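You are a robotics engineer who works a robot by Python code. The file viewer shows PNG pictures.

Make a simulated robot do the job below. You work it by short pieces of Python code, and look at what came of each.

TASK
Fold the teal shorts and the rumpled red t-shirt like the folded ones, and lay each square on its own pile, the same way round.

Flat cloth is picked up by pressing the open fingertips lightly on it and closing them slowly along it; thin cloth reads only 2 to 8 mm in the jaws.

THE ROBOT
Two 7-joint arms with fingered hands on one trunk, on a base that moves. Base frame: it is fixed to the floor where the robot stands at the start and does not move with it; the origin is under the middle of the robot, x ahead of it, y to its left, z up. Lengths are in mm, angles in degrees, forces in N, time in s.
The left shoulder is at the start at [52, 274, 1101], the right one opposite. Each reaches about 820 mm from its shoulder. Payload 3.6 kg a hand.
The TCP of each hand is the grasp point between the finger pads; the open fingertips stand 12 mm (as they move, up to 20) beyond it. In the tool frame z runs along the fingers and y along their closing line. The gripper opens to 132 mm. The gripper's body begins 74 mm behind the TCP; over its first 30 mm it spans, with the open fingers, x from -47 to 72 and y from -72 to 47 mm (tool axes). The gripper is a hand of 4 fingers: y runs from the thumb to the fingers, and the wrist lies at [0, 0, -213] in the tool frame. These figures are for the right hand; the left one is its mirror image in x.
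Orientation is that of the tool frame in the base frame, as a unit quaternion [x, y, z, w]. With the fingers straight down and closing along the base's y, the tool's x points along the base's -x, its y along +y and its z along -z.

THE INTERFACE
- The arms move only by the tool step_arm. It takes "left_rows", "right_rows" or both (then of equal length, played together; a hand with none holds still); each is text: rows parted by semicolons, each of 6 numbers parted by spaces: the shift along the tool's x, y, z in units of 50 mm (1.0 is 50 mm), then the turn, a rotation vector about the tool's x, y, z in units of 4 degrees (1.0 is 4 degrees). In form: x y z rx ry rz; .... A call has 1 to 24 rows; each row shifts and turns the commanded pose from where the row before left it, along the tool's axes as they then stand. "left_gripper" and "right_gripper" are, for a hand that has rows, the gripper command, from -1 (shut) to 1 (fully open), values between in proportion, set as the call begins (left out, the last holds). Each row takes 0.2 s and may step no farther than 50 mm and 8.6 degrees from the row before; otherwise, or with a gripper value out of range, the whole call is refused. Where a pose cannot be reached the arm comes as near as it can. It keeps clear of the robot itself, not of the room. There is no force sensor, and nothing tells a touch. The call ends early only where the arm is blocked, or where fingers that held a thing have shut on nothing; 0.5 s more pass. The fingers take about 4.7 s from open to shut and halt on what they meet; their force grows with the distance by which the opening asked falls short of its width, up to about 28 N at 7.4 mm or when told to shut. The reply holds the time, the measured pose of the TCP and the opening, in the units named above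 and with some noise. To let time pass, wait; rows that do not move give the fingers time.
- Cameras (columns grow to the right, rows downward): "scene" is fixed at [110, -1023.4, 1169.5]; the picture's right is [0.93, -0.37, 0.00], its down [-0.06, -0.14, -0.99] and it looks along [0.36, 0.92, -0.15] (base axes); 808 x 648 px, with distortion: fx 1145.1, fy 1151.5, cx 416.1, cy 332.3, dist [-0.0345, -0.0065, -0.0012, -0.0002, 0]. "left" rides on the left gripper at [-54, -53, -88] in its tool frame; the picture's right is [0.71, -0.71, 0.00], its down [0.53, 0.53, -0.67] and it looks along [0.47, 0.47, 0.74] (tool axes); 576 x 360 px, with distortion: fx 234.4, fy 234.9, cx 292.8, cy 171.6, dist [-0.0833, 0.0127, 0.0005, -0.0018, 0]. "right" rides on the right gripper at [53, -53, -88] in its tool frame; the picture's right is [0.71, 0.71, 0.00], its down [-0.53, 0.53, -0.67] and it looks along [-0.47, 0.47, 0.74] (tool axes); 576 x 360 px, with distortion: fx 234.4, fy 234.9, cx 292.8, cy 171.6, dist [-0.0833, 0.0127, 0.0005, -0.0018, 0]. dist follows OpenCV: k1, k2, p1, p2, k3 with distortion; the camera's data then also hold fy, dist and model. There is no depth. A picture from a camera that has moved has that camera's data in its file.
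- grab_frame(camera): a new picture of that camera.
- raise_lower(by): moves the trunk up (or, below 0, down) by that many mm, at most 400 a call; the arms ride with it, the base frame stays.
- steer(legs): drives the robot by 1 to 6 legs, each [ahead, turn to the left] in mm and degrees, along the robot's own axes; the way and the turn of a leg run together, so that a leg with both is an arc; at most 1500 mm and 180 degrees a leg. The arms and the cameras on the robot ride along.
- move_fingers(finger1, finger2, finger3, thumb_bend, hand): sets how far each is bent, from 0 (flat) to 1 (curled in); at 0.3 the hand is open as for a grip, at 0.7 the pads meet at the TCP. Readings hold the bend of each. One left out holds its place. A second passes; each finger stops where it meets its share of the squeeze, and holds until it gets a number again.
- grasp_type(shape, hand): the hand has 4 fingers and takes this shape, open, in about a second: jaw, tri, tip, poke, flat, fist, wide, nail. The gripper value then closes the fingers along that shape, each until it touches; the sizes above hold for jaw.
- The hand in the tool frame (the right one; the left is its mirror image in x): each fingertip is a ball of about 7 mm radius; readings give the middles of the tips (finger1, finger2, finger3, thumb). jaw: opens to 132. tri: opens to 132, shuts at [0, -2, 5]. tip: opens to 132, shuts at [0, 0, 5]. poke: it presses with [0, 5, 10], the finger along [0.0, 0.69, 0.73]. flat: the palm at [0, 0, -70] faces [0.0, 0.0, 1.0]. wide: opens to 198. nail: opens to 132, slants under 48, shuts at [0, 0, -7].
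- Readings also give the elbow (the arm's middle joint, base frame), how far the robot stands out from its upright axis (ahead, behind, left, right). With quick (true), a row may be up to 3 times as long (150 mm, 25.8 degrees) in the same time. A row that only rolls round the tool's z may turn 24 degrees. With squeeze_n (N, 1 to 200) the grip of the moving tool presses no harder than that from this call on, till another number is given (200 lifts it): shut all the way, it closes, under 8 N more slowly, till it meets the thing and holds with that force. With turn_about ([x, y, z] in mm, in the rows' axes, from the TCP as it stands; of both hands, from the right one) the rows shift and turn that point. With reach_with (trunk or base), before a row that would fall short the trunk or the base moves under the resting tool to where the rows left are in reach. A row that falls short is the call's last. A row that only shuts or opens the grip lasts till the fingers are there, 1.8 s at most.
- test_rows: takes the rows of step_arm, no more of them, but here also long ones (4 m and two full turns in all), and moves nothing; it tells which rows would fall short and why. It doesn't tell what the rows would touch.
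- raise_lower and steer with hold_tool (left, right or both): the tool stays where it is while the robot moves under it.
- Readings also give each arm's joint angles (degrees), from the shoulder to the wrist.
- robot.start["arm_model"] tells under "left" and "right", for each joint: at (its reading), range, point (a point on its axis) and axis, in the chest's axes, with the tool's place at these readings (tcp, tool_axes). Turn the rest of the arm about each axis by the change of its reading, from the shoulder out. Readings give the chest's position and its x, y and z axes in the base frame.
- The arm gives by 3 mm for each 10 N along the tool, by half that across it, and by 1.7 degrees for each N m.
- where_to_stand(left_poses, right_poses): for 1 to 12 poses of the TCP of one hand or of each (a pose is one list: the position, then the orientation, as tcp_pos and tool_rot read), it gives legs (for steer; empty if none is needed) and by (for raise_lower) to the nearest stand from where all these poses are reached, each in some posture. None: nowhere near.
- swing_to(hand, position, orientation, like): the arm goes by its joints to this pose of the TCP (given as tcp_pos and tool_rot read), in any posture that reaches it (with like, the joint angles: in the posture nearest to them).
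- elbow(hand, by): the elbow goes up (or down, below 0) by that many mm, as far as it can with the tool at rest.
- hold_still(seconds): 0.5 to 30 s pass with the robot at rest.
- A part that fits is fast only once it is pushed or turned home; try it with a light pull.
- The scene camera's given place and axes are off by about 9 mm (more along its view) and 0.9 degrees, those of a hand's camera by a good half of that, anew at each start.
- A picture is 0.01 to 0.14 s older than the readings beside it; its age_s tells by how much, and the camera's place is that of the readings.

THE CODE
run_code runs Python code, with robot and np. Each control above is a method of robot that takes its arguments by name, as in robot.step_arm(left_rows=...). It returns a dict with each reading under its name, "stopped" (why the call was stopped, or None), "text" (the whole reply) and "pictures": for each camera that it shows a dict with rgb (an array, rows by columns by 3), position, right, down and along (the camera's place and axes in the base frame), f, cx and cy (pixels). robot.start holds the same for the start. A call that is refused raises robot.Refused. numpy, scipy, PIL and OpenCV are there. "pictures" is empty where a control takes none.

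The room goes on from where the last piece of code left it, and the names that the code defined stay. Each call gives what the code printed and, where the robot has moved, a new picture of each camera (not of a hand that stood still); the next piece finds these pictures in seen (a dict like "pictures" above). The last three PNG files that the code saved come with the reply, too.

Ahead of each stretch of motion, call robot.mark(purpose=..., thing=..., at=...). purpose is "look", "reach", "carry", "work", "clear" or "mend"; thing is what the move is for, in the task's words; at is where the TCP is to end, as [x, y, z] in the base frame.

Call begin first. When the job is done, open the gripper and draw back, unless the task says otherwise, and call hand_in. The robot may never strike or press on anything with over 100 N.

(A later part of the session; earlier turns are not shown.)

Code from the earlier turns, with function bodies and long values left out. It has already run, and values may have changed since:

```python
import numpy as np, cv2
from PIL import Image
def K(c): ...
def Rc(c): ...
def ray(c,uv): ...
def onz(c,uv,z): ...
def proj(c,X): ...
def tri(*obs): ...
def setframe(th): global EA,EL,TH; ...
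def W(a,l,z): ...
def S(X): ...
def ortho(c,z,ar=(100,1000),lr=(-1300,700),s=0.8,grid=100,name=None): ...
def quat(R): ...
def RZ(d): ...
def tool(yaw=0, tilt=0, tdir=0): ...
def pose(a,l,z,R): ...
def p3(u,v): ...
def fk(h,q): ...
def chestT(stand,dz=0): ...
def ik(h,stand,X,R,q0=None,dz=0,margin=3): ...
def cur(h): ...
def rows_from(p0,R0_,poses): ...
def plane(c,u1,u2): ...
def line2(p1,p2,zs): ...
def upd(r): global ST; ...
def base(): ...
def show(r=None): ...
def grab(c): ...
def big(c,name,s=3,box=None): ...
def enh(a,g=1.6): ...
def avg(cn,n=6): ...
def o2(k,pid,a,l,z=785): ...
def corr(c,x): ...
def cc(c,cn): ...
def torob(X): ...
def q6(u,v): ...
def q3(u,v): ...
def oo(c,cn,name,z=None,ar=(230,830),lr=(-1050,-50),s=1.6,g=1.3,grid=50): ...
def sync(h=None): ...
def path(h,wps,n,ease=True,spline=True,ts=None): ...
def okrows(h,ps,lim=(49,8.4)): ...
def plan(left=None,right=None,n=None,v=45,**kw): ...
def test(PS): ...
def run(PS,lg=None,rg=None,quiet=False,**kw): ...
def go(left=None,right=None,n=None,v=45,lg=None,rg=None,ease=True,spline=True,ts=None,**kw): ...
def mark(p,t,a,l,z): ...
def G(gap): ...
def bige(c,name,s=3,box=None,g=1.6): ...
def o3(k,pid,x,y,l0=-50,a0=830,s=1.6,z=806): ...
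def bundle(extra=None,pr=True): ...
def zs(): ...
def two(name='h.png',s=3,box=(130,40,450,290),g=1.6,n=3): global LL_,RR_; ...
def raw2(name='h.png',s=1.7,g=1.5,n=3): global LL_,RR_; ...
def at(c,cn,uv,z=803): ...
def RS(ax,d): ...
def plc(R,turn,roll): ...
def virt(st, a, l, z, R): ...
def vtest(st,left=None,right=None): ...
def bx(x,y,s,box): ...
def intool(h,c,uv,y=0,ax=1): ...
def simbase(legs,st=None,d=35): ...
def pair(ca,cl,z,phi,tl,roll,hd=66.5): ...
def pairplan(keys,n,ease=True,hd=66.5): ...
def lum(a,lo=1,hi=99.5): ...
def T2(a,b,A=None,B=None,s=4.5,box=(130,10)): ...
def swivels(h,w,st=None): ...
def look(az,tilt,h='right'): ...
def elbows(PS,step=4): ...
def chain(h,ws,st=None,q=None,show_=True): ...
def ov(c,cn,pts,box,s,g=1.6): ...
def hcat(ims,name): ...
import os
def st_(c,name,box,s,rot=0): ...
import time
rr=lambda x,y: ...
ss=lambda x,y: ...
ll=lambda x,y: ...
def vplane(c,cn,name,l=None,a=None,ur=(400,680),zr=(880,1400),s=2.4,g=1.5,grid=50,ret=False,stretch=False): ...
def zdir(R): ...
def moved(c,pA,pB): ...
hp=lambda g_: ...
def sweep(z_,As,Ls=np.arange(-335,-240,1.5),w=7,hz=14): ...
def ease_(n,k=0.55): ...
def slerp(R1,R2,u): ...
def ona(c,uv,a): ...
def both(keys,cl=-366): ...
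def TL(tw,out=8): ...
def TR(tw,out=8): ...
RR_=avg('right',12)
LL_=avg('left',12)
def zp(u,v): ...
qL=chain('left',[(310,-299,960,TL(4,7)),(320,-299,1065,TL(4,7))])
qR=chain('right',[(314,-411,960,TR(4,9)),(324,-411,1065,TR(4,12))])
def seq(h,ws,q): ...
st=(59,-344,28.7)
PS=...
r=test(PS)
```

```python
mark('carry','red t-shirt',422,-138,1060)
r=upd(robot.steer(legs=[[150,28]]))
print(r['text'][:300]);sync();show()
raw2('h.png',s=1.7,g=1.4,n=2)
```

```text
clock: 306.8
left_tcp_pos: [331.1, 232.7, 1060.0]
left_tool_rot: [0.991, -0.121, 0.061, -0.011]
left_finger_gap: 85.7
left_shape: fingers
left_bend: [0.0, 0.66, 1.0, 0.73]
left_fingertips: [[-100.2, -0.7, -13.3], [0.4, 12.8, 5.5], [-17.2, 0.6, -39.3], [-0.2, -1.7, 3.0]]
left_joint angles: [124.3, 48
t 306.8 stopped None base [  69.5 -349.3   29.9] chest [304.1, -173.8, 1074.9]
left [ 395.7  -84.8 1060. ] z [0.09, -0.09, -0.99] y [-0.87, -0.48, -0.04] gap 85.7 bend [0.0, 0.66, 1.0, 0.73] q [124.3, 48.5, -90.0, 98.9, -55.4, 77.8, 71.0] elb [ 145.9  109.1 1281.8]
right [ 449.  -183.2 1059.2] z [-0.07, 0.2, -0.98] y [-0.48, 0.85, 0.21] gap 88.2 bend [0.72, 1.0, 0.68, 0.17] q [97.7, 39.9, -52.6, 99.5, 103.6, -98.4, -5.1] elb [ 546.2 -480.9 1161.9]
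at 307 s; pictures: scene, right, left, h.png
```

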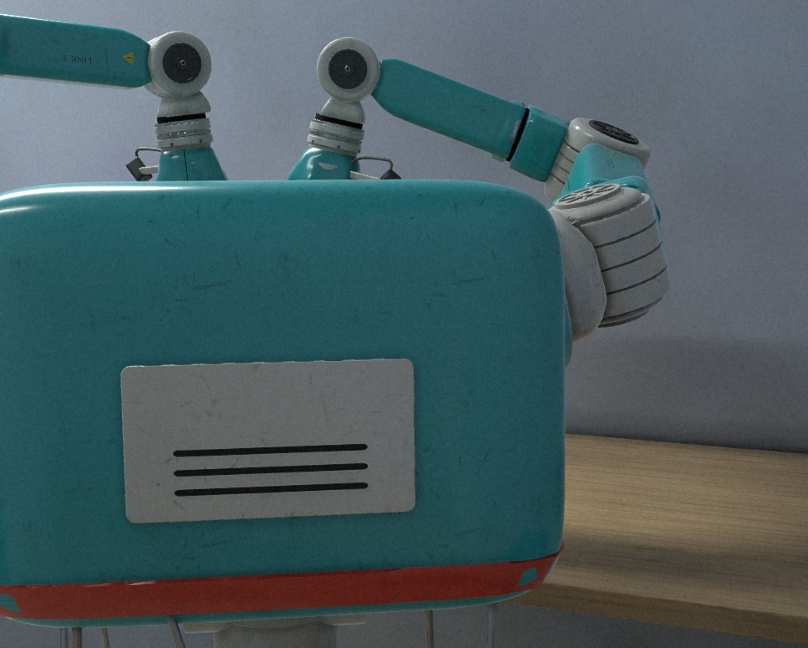

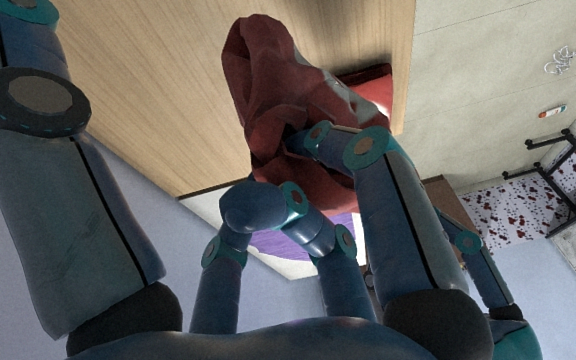

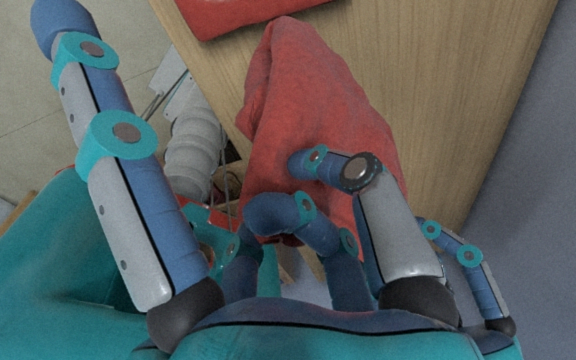

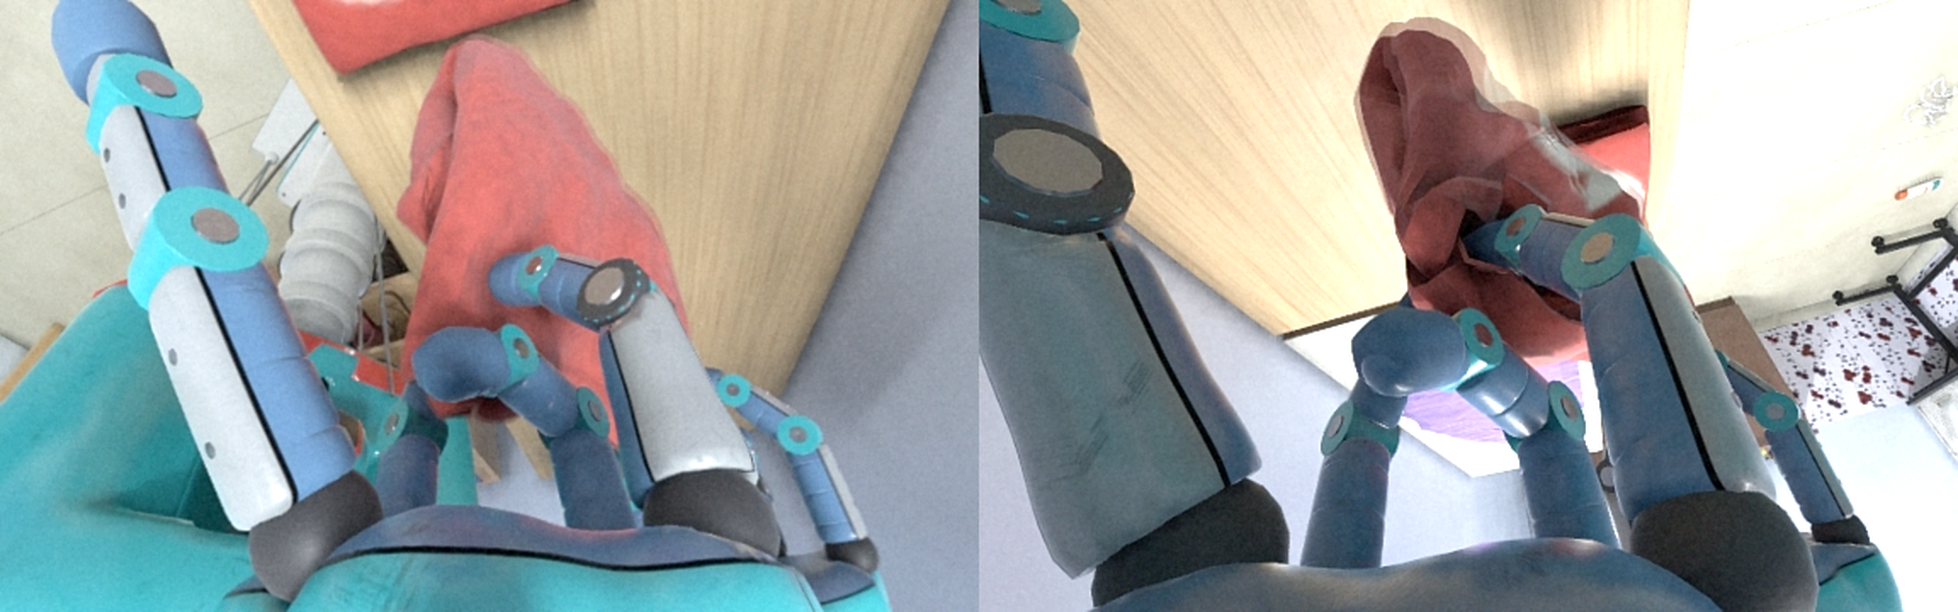

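```python
cl=avg('left',4);cr=avg('right',4)
a=Image.fromarray(enh(cl['rgb'],1.5)[0:80,160:360]).resize((1000,400),Image.BICUBIC)
b=Image.fromarray(enh(cr['rgb'],1.5)[40:140,310:430]).resize((720,600),Image.BICUBIC)
hcat([a,b],'h2.png')
```

```text
at 308 s; pictures: h2.png
```

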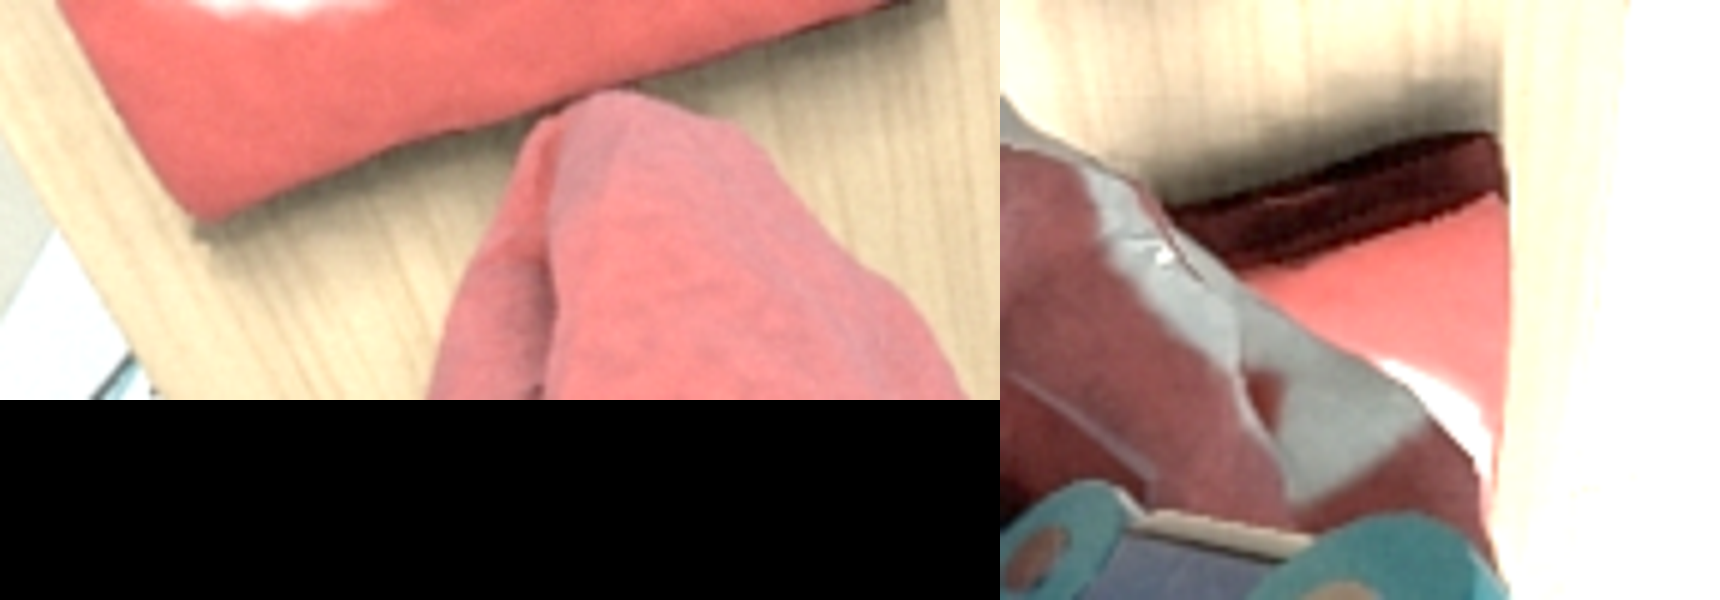

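```python
uL=(160+203/5,220/5);uR=(310+(1500-1000)/6,40+195/6)
X,e=tri((cc(cl,'left'),uL),(cc(cr,'right'),uR));print(S(X),e)
for z in (830,840):
    print(z,'corner',at(cl,'left',uL,z),at(cr,'right',uR,z),'side',at(cl,'left',(160+900/5,1),z),at(cl,'left',(160+450/5,130/5),z),'front',at(cl,'left',(160+58/5,0),z),at(cr,'right',(310+495/6,40+490/6),z))
print('bottom corner',at(cr,'right',(310+490/6,40+135/6),803))
print('shelf edge',at(cl,'left',(160+0/5,150/5),801),at(cl,'left',(160+160/5,395/5),801),at(cr,'right',(310+628/6,40),801))
```

```text
[310.9 -63.1 847.4] [0.2, 0.2]
830 corner [305.  -66.6 830. ] [303.3 -50.6 830. ] side [477.7 -72.6 830. ] [369.3 -67.1 830. ] front [298.9 -15.2 830. ] [298.9  49.  830. ]
840 corner [308.2 -64.6 840. ] [307.8 -57.8 840. ] side [475.3 -70.4 840. ] [370.4 -65.1 840. ] front [302.3 -14.9 840. ] [303.6  38.4 840. ]
bottom corner [294.8 -49.7 803. ]
shelf edge [256.4 -39.9 801. ] [ 259.5 -110.8  801. ] [260.4 -74.5 801. ]
at 308 s; pictures: none, as the robot has not moved
```

```python
PS=plan(left=[(352,0,1064,RZ(14)@TL(2,7)),(318,72,1055,TL(0,7))],right=[(379,-108.5,1064,RZ(14)@TR(2,16)),(318,-40,1055,TR(0,20))],v=22)
r=test(PS);elbows(PS,4)
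print([round(float(np.linalg.norm(p[0]-q[0])),1) for p,q in zip(PS['left'],PS['right'])])
if 'every row' in r['text']:
    mark('carry','red t-shirt',318,16,1055)
    run(PS)
    time.sleep(1.5)
    raw2('h.png',s=1.7,g=1.4,n=3)
```

```text
12 every row is in reach
left fingertips at the last pose, as now bent (base frame): [[89.0, 350.0, 1056.0], [154.0, 272.0, 1049.0], [147.0, 297.0, 1091.0], [164.0, 283.0, 1053.0]]
right fingertips at the last pose, as now bent (base frame): [[241.0, 201.0, 1054.0], [267.0, 185.0, 1086.0], [252.0, 214.0, 1052.0], [319.0, 137.0, 1034.0]]
left 0 [122.  57. -89. 103. -56.  81.  59.] [ 114.  142. 1271.]
left 0 [118.  67. -88. 105. -56.  86.  39.] [  69.  174. 1253.]
left 0 [115.  73. -88. 103. -56.  90.  24.] [  44.  189. 1240.]
left 0 [115.  73. -88. 103. -56.  90.  24.] [  44.  189. 1240.]
right 0 [102.  33. -54.  98. 101. -95.   9.] [ 535. -440. 1171.]
right 0 [107.  22. -57.  92.  96. -90.  26.] [ 501. -386. 1182.]
right 0 [111.  15. -60.  86.  93. -86.  37.] [ 470. -350. 1188.]
right 0 [111.  15. -60.  86.  93. -86.  37.] [ 470. -350. 1188.]
[111.5, 111.1, 110.6, 110.2, 110.0, 109.8, 109.9, 110.2, 110.6, 111.1, 111.6, 112.0]
t 311.0 stopped None base [  69.5 -349.3   29.9] chest [303.7, -173.8, 1074.8]
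left [ 318.    72.7 1054.9] z [-0.0, -0.13, -0.99] y [-1.0, 0.0, 0.0] gap 85.7 bend [0.0, 0.66, 1.0, 0.73] q [114.2, 72.2, -87.3, 102.6, -56.3, 90.0, 23.5] elb [  43.4  188.6 1240.8]
right [ 317.8  -39.8 1054.7] z [-0.0, 0.34, -0.94] y [0.0, 0.94, 0.34] gap 88.2 bend [0.72, 1.0, 0.68, 0.17] q [110.4, 14.7, -59.6, 86.3, 92.5, -86.5, 37.2] elb [ 466.3 -351.9 1187. ]
left cmd [ 318.   72. 1055.] tips [[-100.2, -0.7, -13.3], [0.4, 12.8, 5.5], [-17.2, 0.6, -39.3], [-1.0, -2.3, 1.4]]
right cmd [ 318.  -40. 1055.] tips [[6.3, 0.6, 1.2], [-0.2, -18.4, -39.2], [-10.7, -0.1, 3.1], [0.2, -102.2, -14.7]]
at 312 s; pictures: scene, right, left, h.png
```

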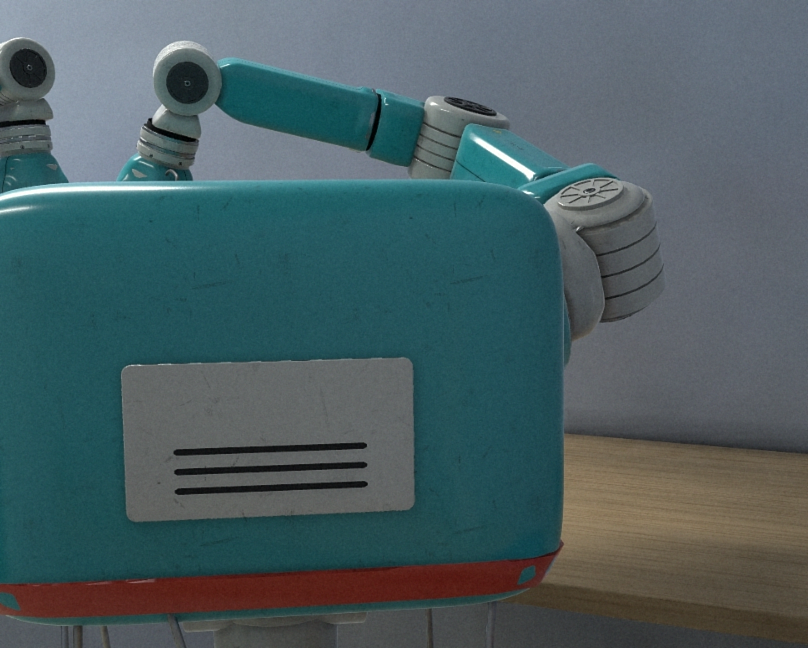

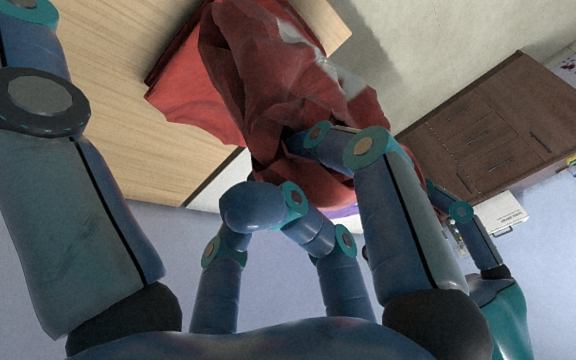

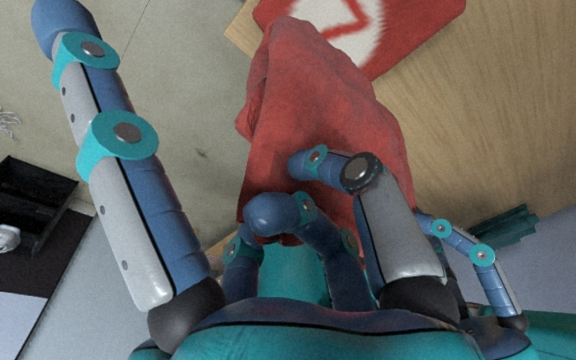

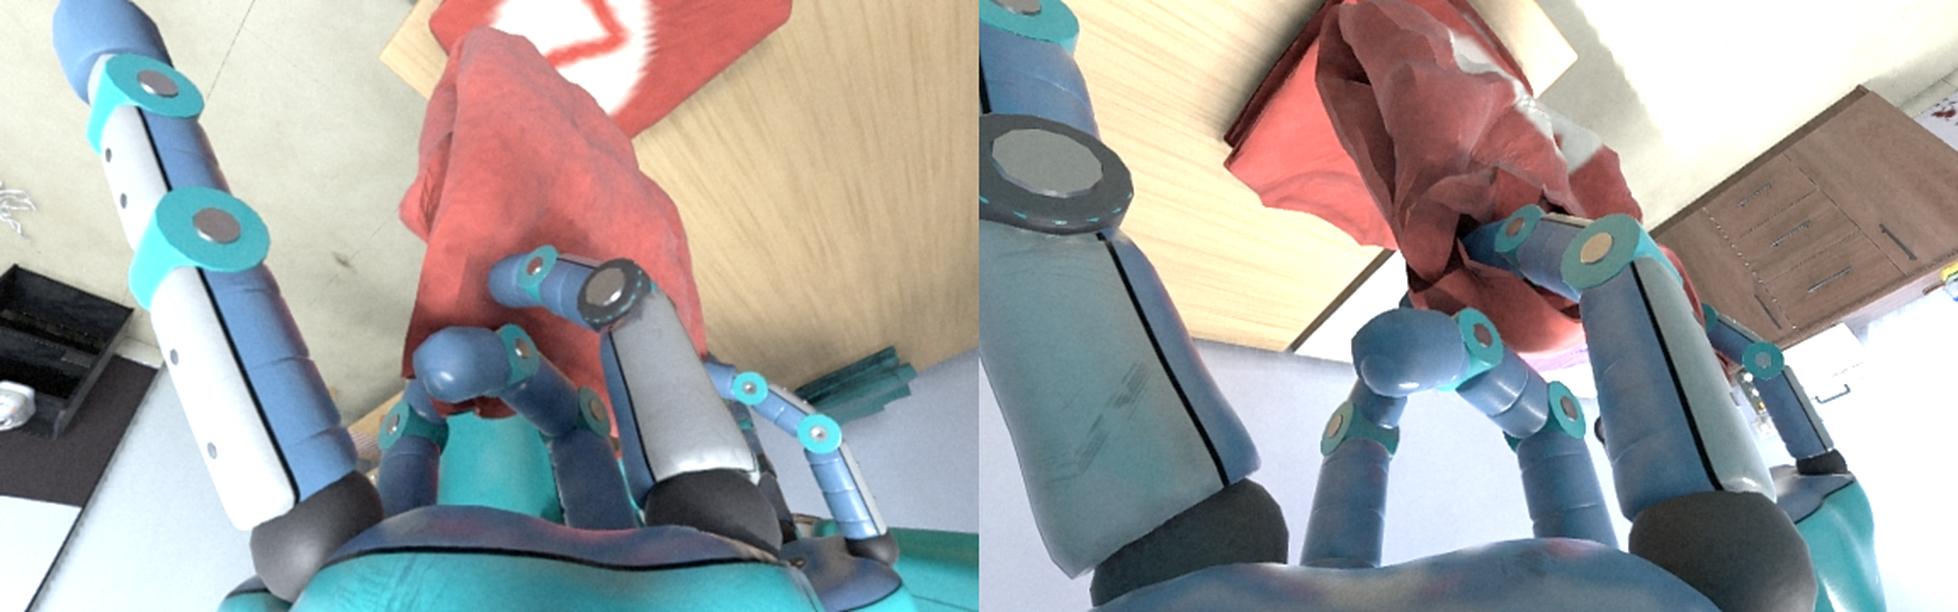

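```python
print(np.round(S(LL_['position'])),np.round(S(RR_['position'])))
for z in (850,865,880):
    print(z,'L fold end',at(LL_,'left',(282,16),z),at(LL_,'left',(266,30),z),at(LL_,'left',(308,22),z),'R fold end',at(RR_,'right',(215,3),z),at(RR_,'right',(245,0),z))
print('pile',at(LL_,'left',(252,12),845),at(LL_,'left',(465,10),845),at(LL_,'left',(371,80),845),at(RR_,'right',(146,97),845),at(RR_,'right',(168,121),845),at(RR_,'right',(228,144),845))
oo(LL_,'left','o1.png',z=850,ar=(230,560),lr=(-130,170),s=2.6)
oo(RR_,'right','o2.png',z=850,ar=(230,560),lr=(-130,170),s=2.6)
hcat([Image.open('o1.png'),Image.open('o2.png')],'h2.png');os.remove('o1.png');os.remove('o2.png')
```

```text
[ 371.  137. 1134.] [ 264. -121. 1119.]
850 L fold end [331.9  84.3 850. ] [309.5  87.4 850. ] [347.5  59.9 850. ] R fold end [339.  -57.1 850. ] [318.2 -36.8 850. ]
865 L fold end [333.8  87.2 865. ] [312.6  90.1 865. ] [348.6  64.  865. ] R fold end [335.1 -60.3 865. ] [315.5 -41.2 865. ]
880 L fold end [335.7  90.  880. ] [315.7  92.8 880. ] [349.7  68.1 880. ] R fold end [331.2 -63.6 880. ] [312.8 -45.6 880. ]
pile [311.9 109.2 845. ] [490.6 -60.5 845. ] [360.4 -54.6 845. ] [482.7 -64.4 845. ] [506.  -26.3 845. ] [504.   71.4 845. ]
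at 312 s; pictures: h2.png
```

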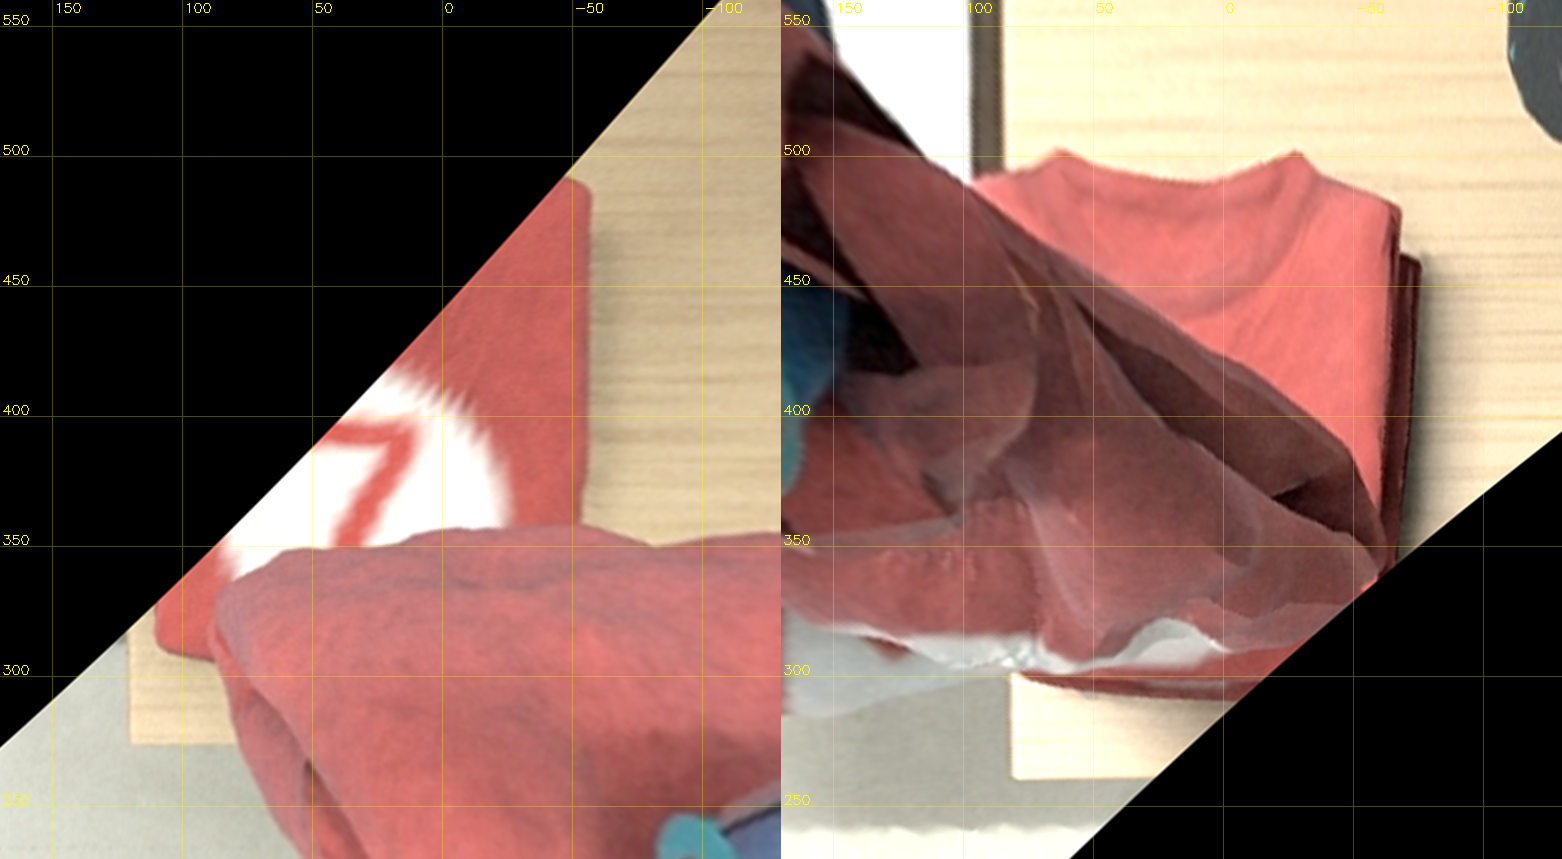

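```python
wp=[(307,1040,0,20),(330,1024,-1,20),(380,991,-4,19),(425,950,-8,17)]
PS=plan(left=[(a,80,z,TL(t,7)) for a,z,t,o in wp],right=[(a,-32,z,TR(t,o)) for a,z,t,o in wp],n=12,v=22,ts=[.27,.45,.73,1])
r=test(PS)
print([S(p[0]).round().tolist() for p in PS['left']])
if 'every row' in r['text']:
    mark('carry','red t-shirt',425,24,950)
    run(PS)
    raw2('h.png',s=1.7,g=1.4,n=3)
    oo(LL_,'left','o1.png',z=855,ar=(230,560),lr=(-130,170),s=2.6)
    oo(RR_,'right','o2.png',z=855,ar=(230,560),lr=(-130,170),s=2.6)
    hcat([Image.open('o1.png'),Image.open('o2.png')],'h2.png');os.remove('o1.png');os.remove('o2.png')
```

```text
13 every row is in reach
left fingertips at the last pose, as now bent (base frame): [[156.0, 434.0, 950.0], [221.0, 355.0, 946.0], [218.0, 384.0, 986.0], [231.0, 367.0, 949.0]]
right fingertips at the last pose, as now bent (base frame): [[308.0, 286.0, 950.0], [336.0, 274.0, 982.0], [319.0, 298.0, 946.0], [385.0, 219.0, 935.0]]
[[313.0, 74.0, 1053.0], [310.0, 77.0, 1050.0], [307.0, 79.0, 1046.0], [307.0, 80.0, 1041.0], [314.0, 80.0, 1033.0], [330.0, 80.0, 1024.0], [347.0, 80.0, 1013.0], [365.0, 80.0, 1002.0], [381.0, 80.0, 990.0], [396.0, 80.0, 978.0], [408.0, 80.0, 967.0], [418.0, 80.0, 957.0], [425.0, 80.0, 950.0]]
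t 314.6 stopped None base [  69.5 -349.3   29.9] chest [303.7, -173.6, 1074.8]
left [424.8  80.2 949.5] z [-0.14, -0.12, -0.98] y [-0.99, 0.0, 0.14] gap 85.5 bend [0.0, 0.66, 1.0, 0.73] q [103.4, 47.5, -91.4, 73.3, -61.6, 90.0, 14.5] elb [ 167.8  151.3 1181.1]
right [424.6 -32.  950.2] z [-0.14, 0.29, -0.95] y [0.04, 0.96, 0.29] gap 88.2 bend [0.72, 1.0, 0.68, 0.17] q [94.8, 17.4, -63.0, 75.2, 91.4, -81.2, 17.4] elb [ 503.6 -376.1 1106.2]
left cmd [425.  80. 950.] tips [[-100.2, -0.7, -13.3], [0.1, 13.2, 7.1], [-17.2, 0.6, -39.3], [-1.0, -2.3, 1.4]]
right cmd [425. -32. 950.] tips [[6.3, 0.6, 1.2], [-0.2, -18.4, -39.2], [-10.7, -0.1, 3.1], [0.2, -102.2, -14.7]]
at 315 s; pictures: scene, right, left, h.png, h2.png
```

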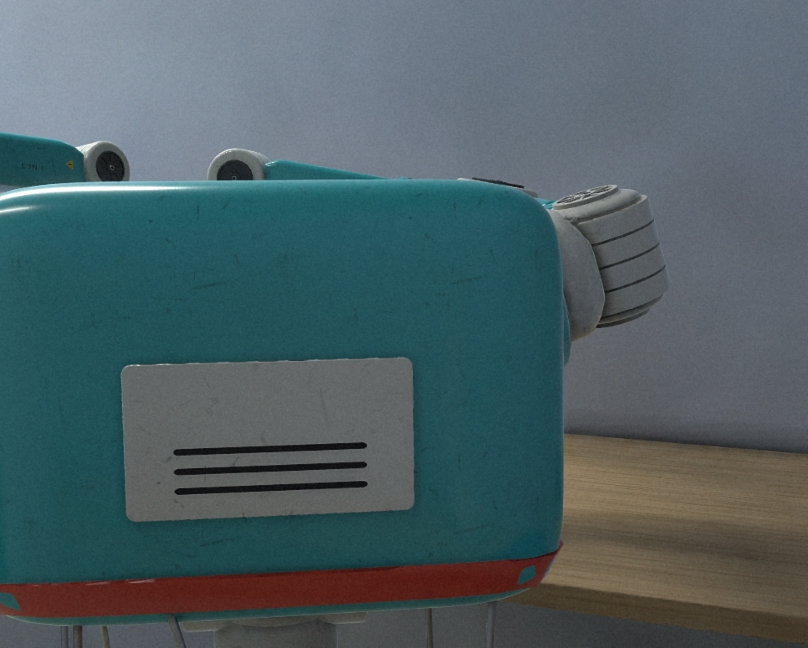

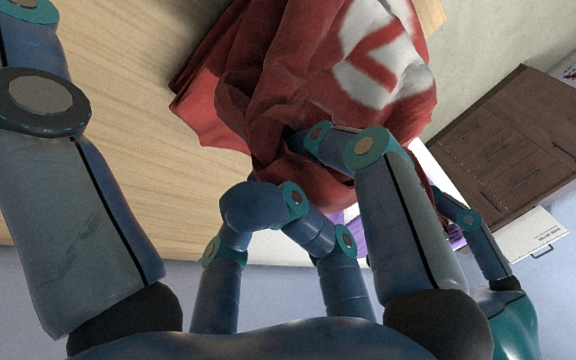

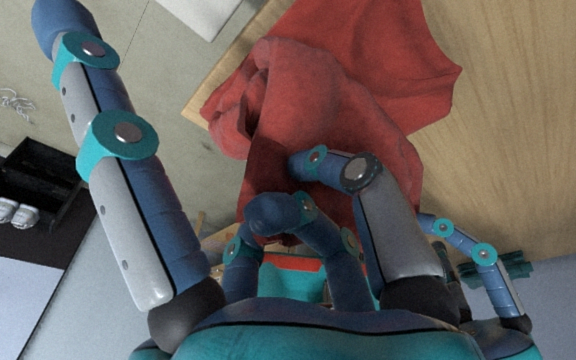

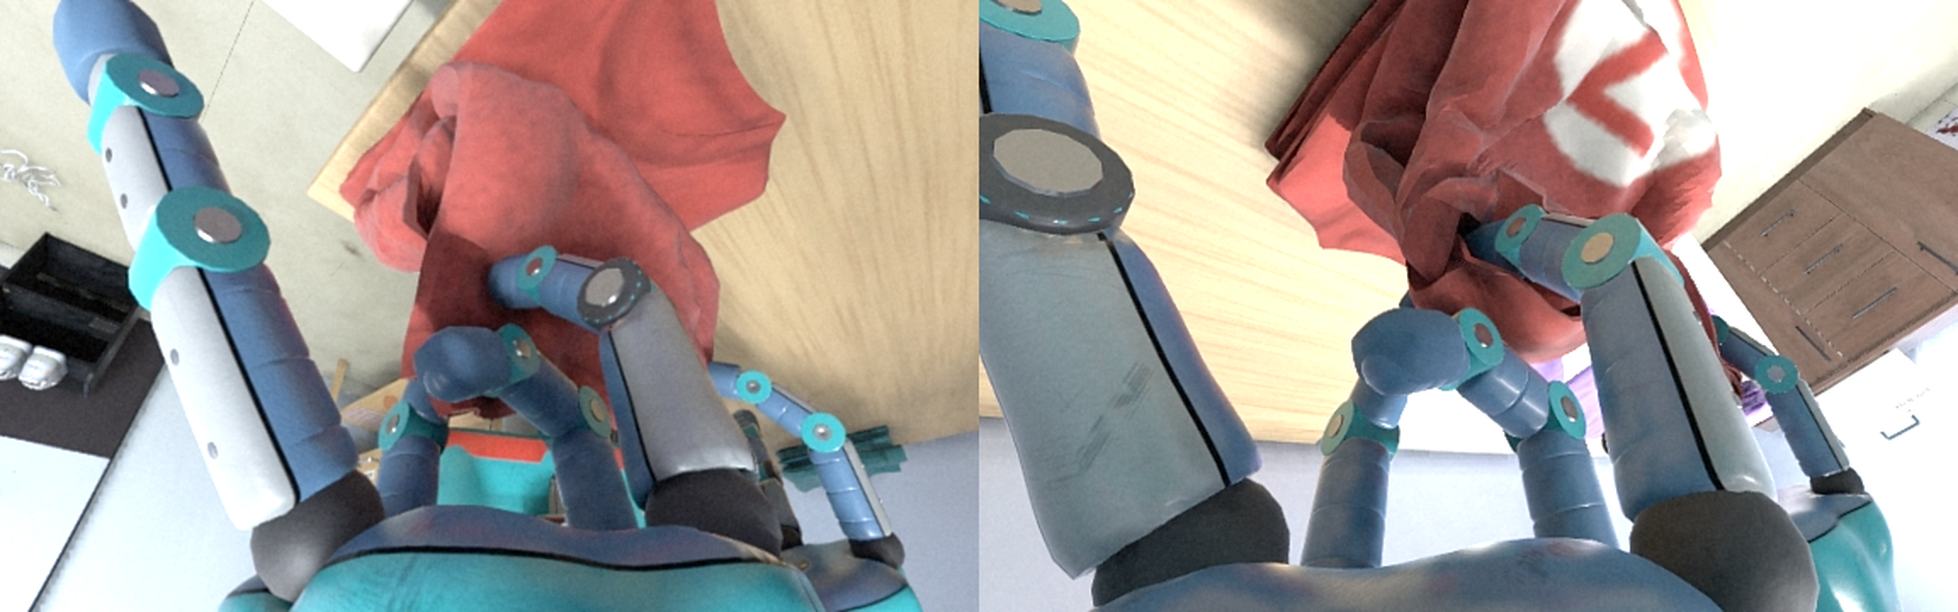

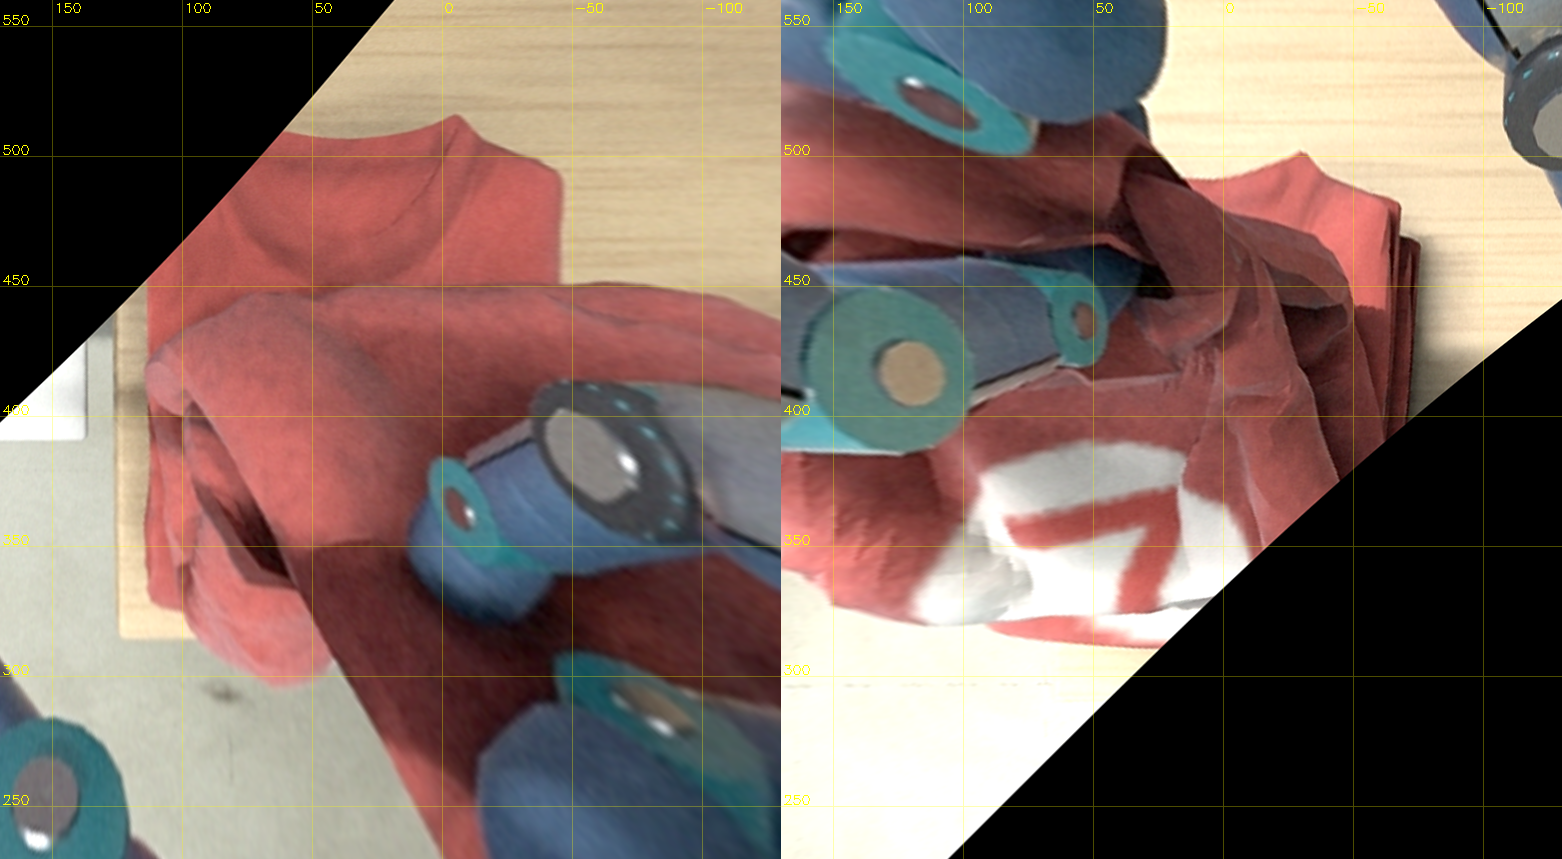

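```python
wp=[(462,920,-11,16),(488,886,-14,15)]
PS=plan(left=[(a,79,z,TL(t,7)) for a,z,t,o in wp],right=[(a,-33,z,TR(t,o)) for a,z,t,o in wp],n=6,v=22)
r=test(PS)
def views(z=860,s=2.6):
    raw2('h.png',s=1.7,g=1.4,n=3)
    oo(LL_,'left','o1.png',z=z,ar=(240,570),lr=(-130,170),s=s)
    oo(RR_,'right','o2.png',z=z,ar=(240,570),lr=(-130,170),s=s)
    hcat([Image.open('o1.png'),Image.open('o2.png')],'h2.png');os.remove('o1.png');os.remove('o2.png')
if 'every row' in r['text']:
    mark('carry','red t-shirt',488,23,886)
    run(PS)
    views(850)
```

```text
6 every row is in reach
left fingertips at the last pose, as now bent (base frame): [[200.0, 480.0, 886.0], [264.0, 400.0, 882.0], [264.0, 432.0, 921.0], [275.0, 412.0, 884.0]]
right fingertips at the last pose, as now bent (base frame): [[351.0, 331.0, 887.0], [381.0, 322.0, 919.0], [362.0, 343.0, 881.0], [429.0, 264.0, 875.0]]
t 316.2 stopped None base [  69.4 -349.3   29.9] chest [304.0, -173.7, 1074.8]
left [487.8  78.6 885.9] z [-0.24, -0.12, -0.96] y [-0.97, -0.01, 0.25] gap 85.5 bend [0.0, 0.65, 1.0, 0.74] q [97.6, 23.0, -94.0, 33.0, -63.0, 97.9, -1.1] elb [ 252.3   66.1 1115.1]
right [488.6 -33.3 886.2] z [-0.23, 0.26, -0.94] y [0.06, 0.97, 0.25] gap 88.2 bend [0.72, 1.0, 0.69, 0.17] q [89.2, 15.4, -64.8, 58.4, 95.3, -79.6, -0.2] elb [ 502.1 -374.7 1070.9]
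left cmd [488.  79. 886.] tips [[-100.2, -0.7, -13.3], [0.1, 13.2, 7.1], [-17.2, 0.6, -39.3], [-0.1, -0.5, 1.2]]
right cmd [488. -33. 886.] tips [[6.3, 0.6, 1.2], [-0.2, -18.4, -39.2], [-10.7, -0.1, 3.1], [0.2, -102.2, -14.7]]
at 317 s; pictures: scene, right, left, h.png, h2.png
```

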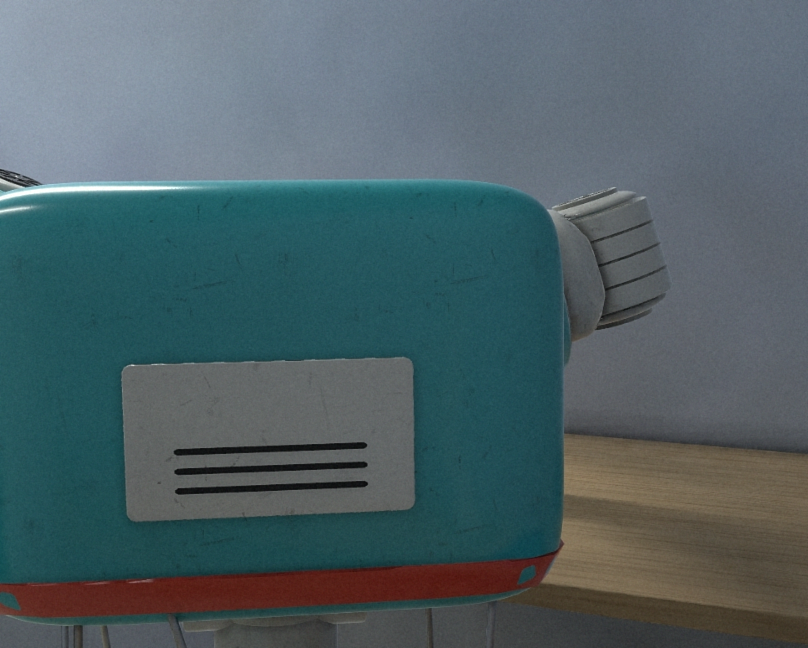

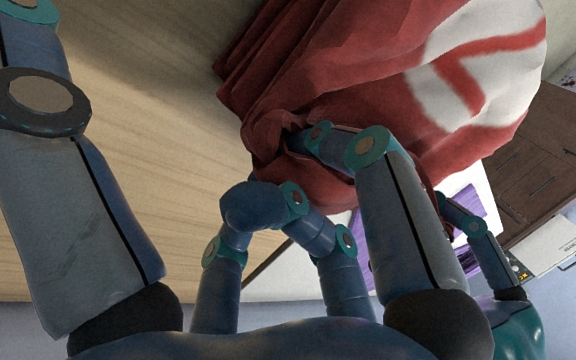

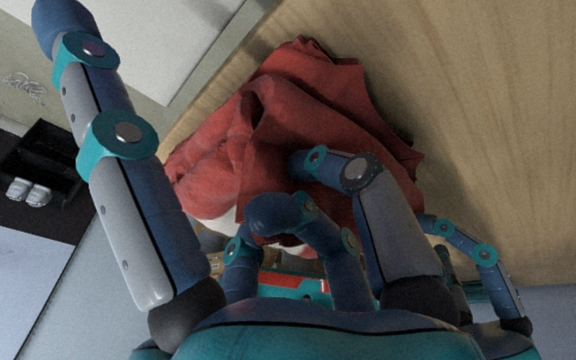

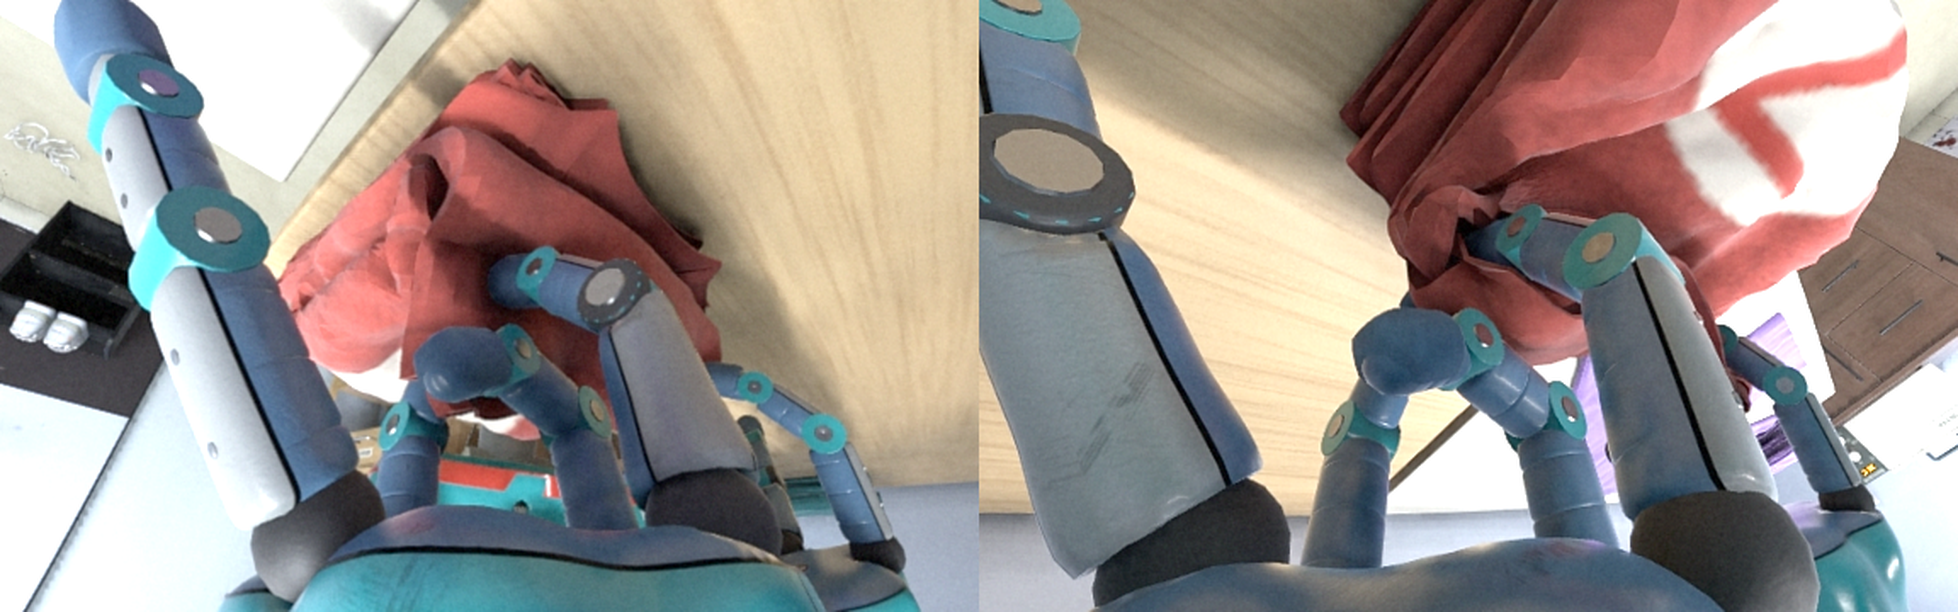

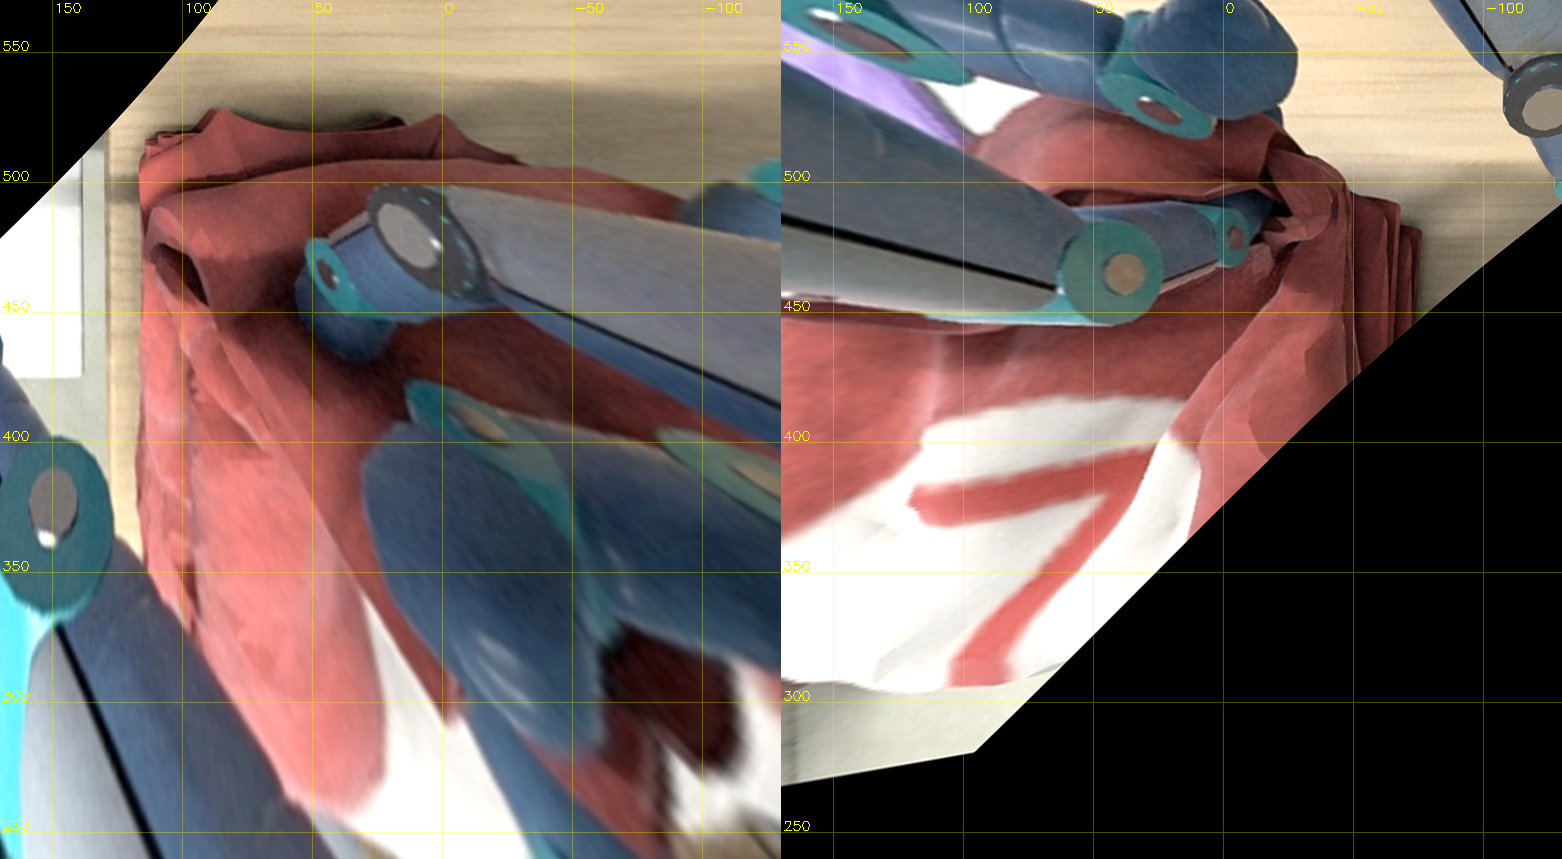

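```python
LL_=avg('left',6);RR_=avg('right',6)
print(np.round(S(LL_['position'])),np.round(S(RR_['position'])))
def drawpile(c,cn,g=1.5,s=3,box=None,extra=()):
    from PIL import ImageDraw
    im=Image.fromarray(enh(c['rgb'],g)).resize((576*s,360*s),Image.BICUBIC);d=ImageDraw.Draw(im)
    e=cc(c,cn)
    def line(pts,col):
        Q=np.vstack([np.linspace(W(*p),W(*q),12) for p,q in zip(pts[:-1],pts[1:])]);uv=proj(e,Q)
        for p,q in zip(uv[:-1],uv[1:]):
            if p[0]>-5e3 and q[0]>-5e3: d.line([tuple((p+.5)*s),tuple((q+.5)*s)],fill=col,width=1)
    for z,col in ((845,(0,255,0)),(880,(0,255,255))):
        line([(308,-62,z),(490,-62,z),(512,-25,z),(512,70,z),(490,108,z),(308,108,z),(308,-62,z)],col)
    for pts,col in extra: line(pts,col)
    if box: im=im.crop([v*s for v in box])
    return im
drawpile(LL_,'left').save('h1.png');drawpile(RR_,'right').save('h2.png')
```

```text
[558. 143. 950.] [ 453. -108.  968.]
at 317 s; pictures: h1.png, h2.png
```

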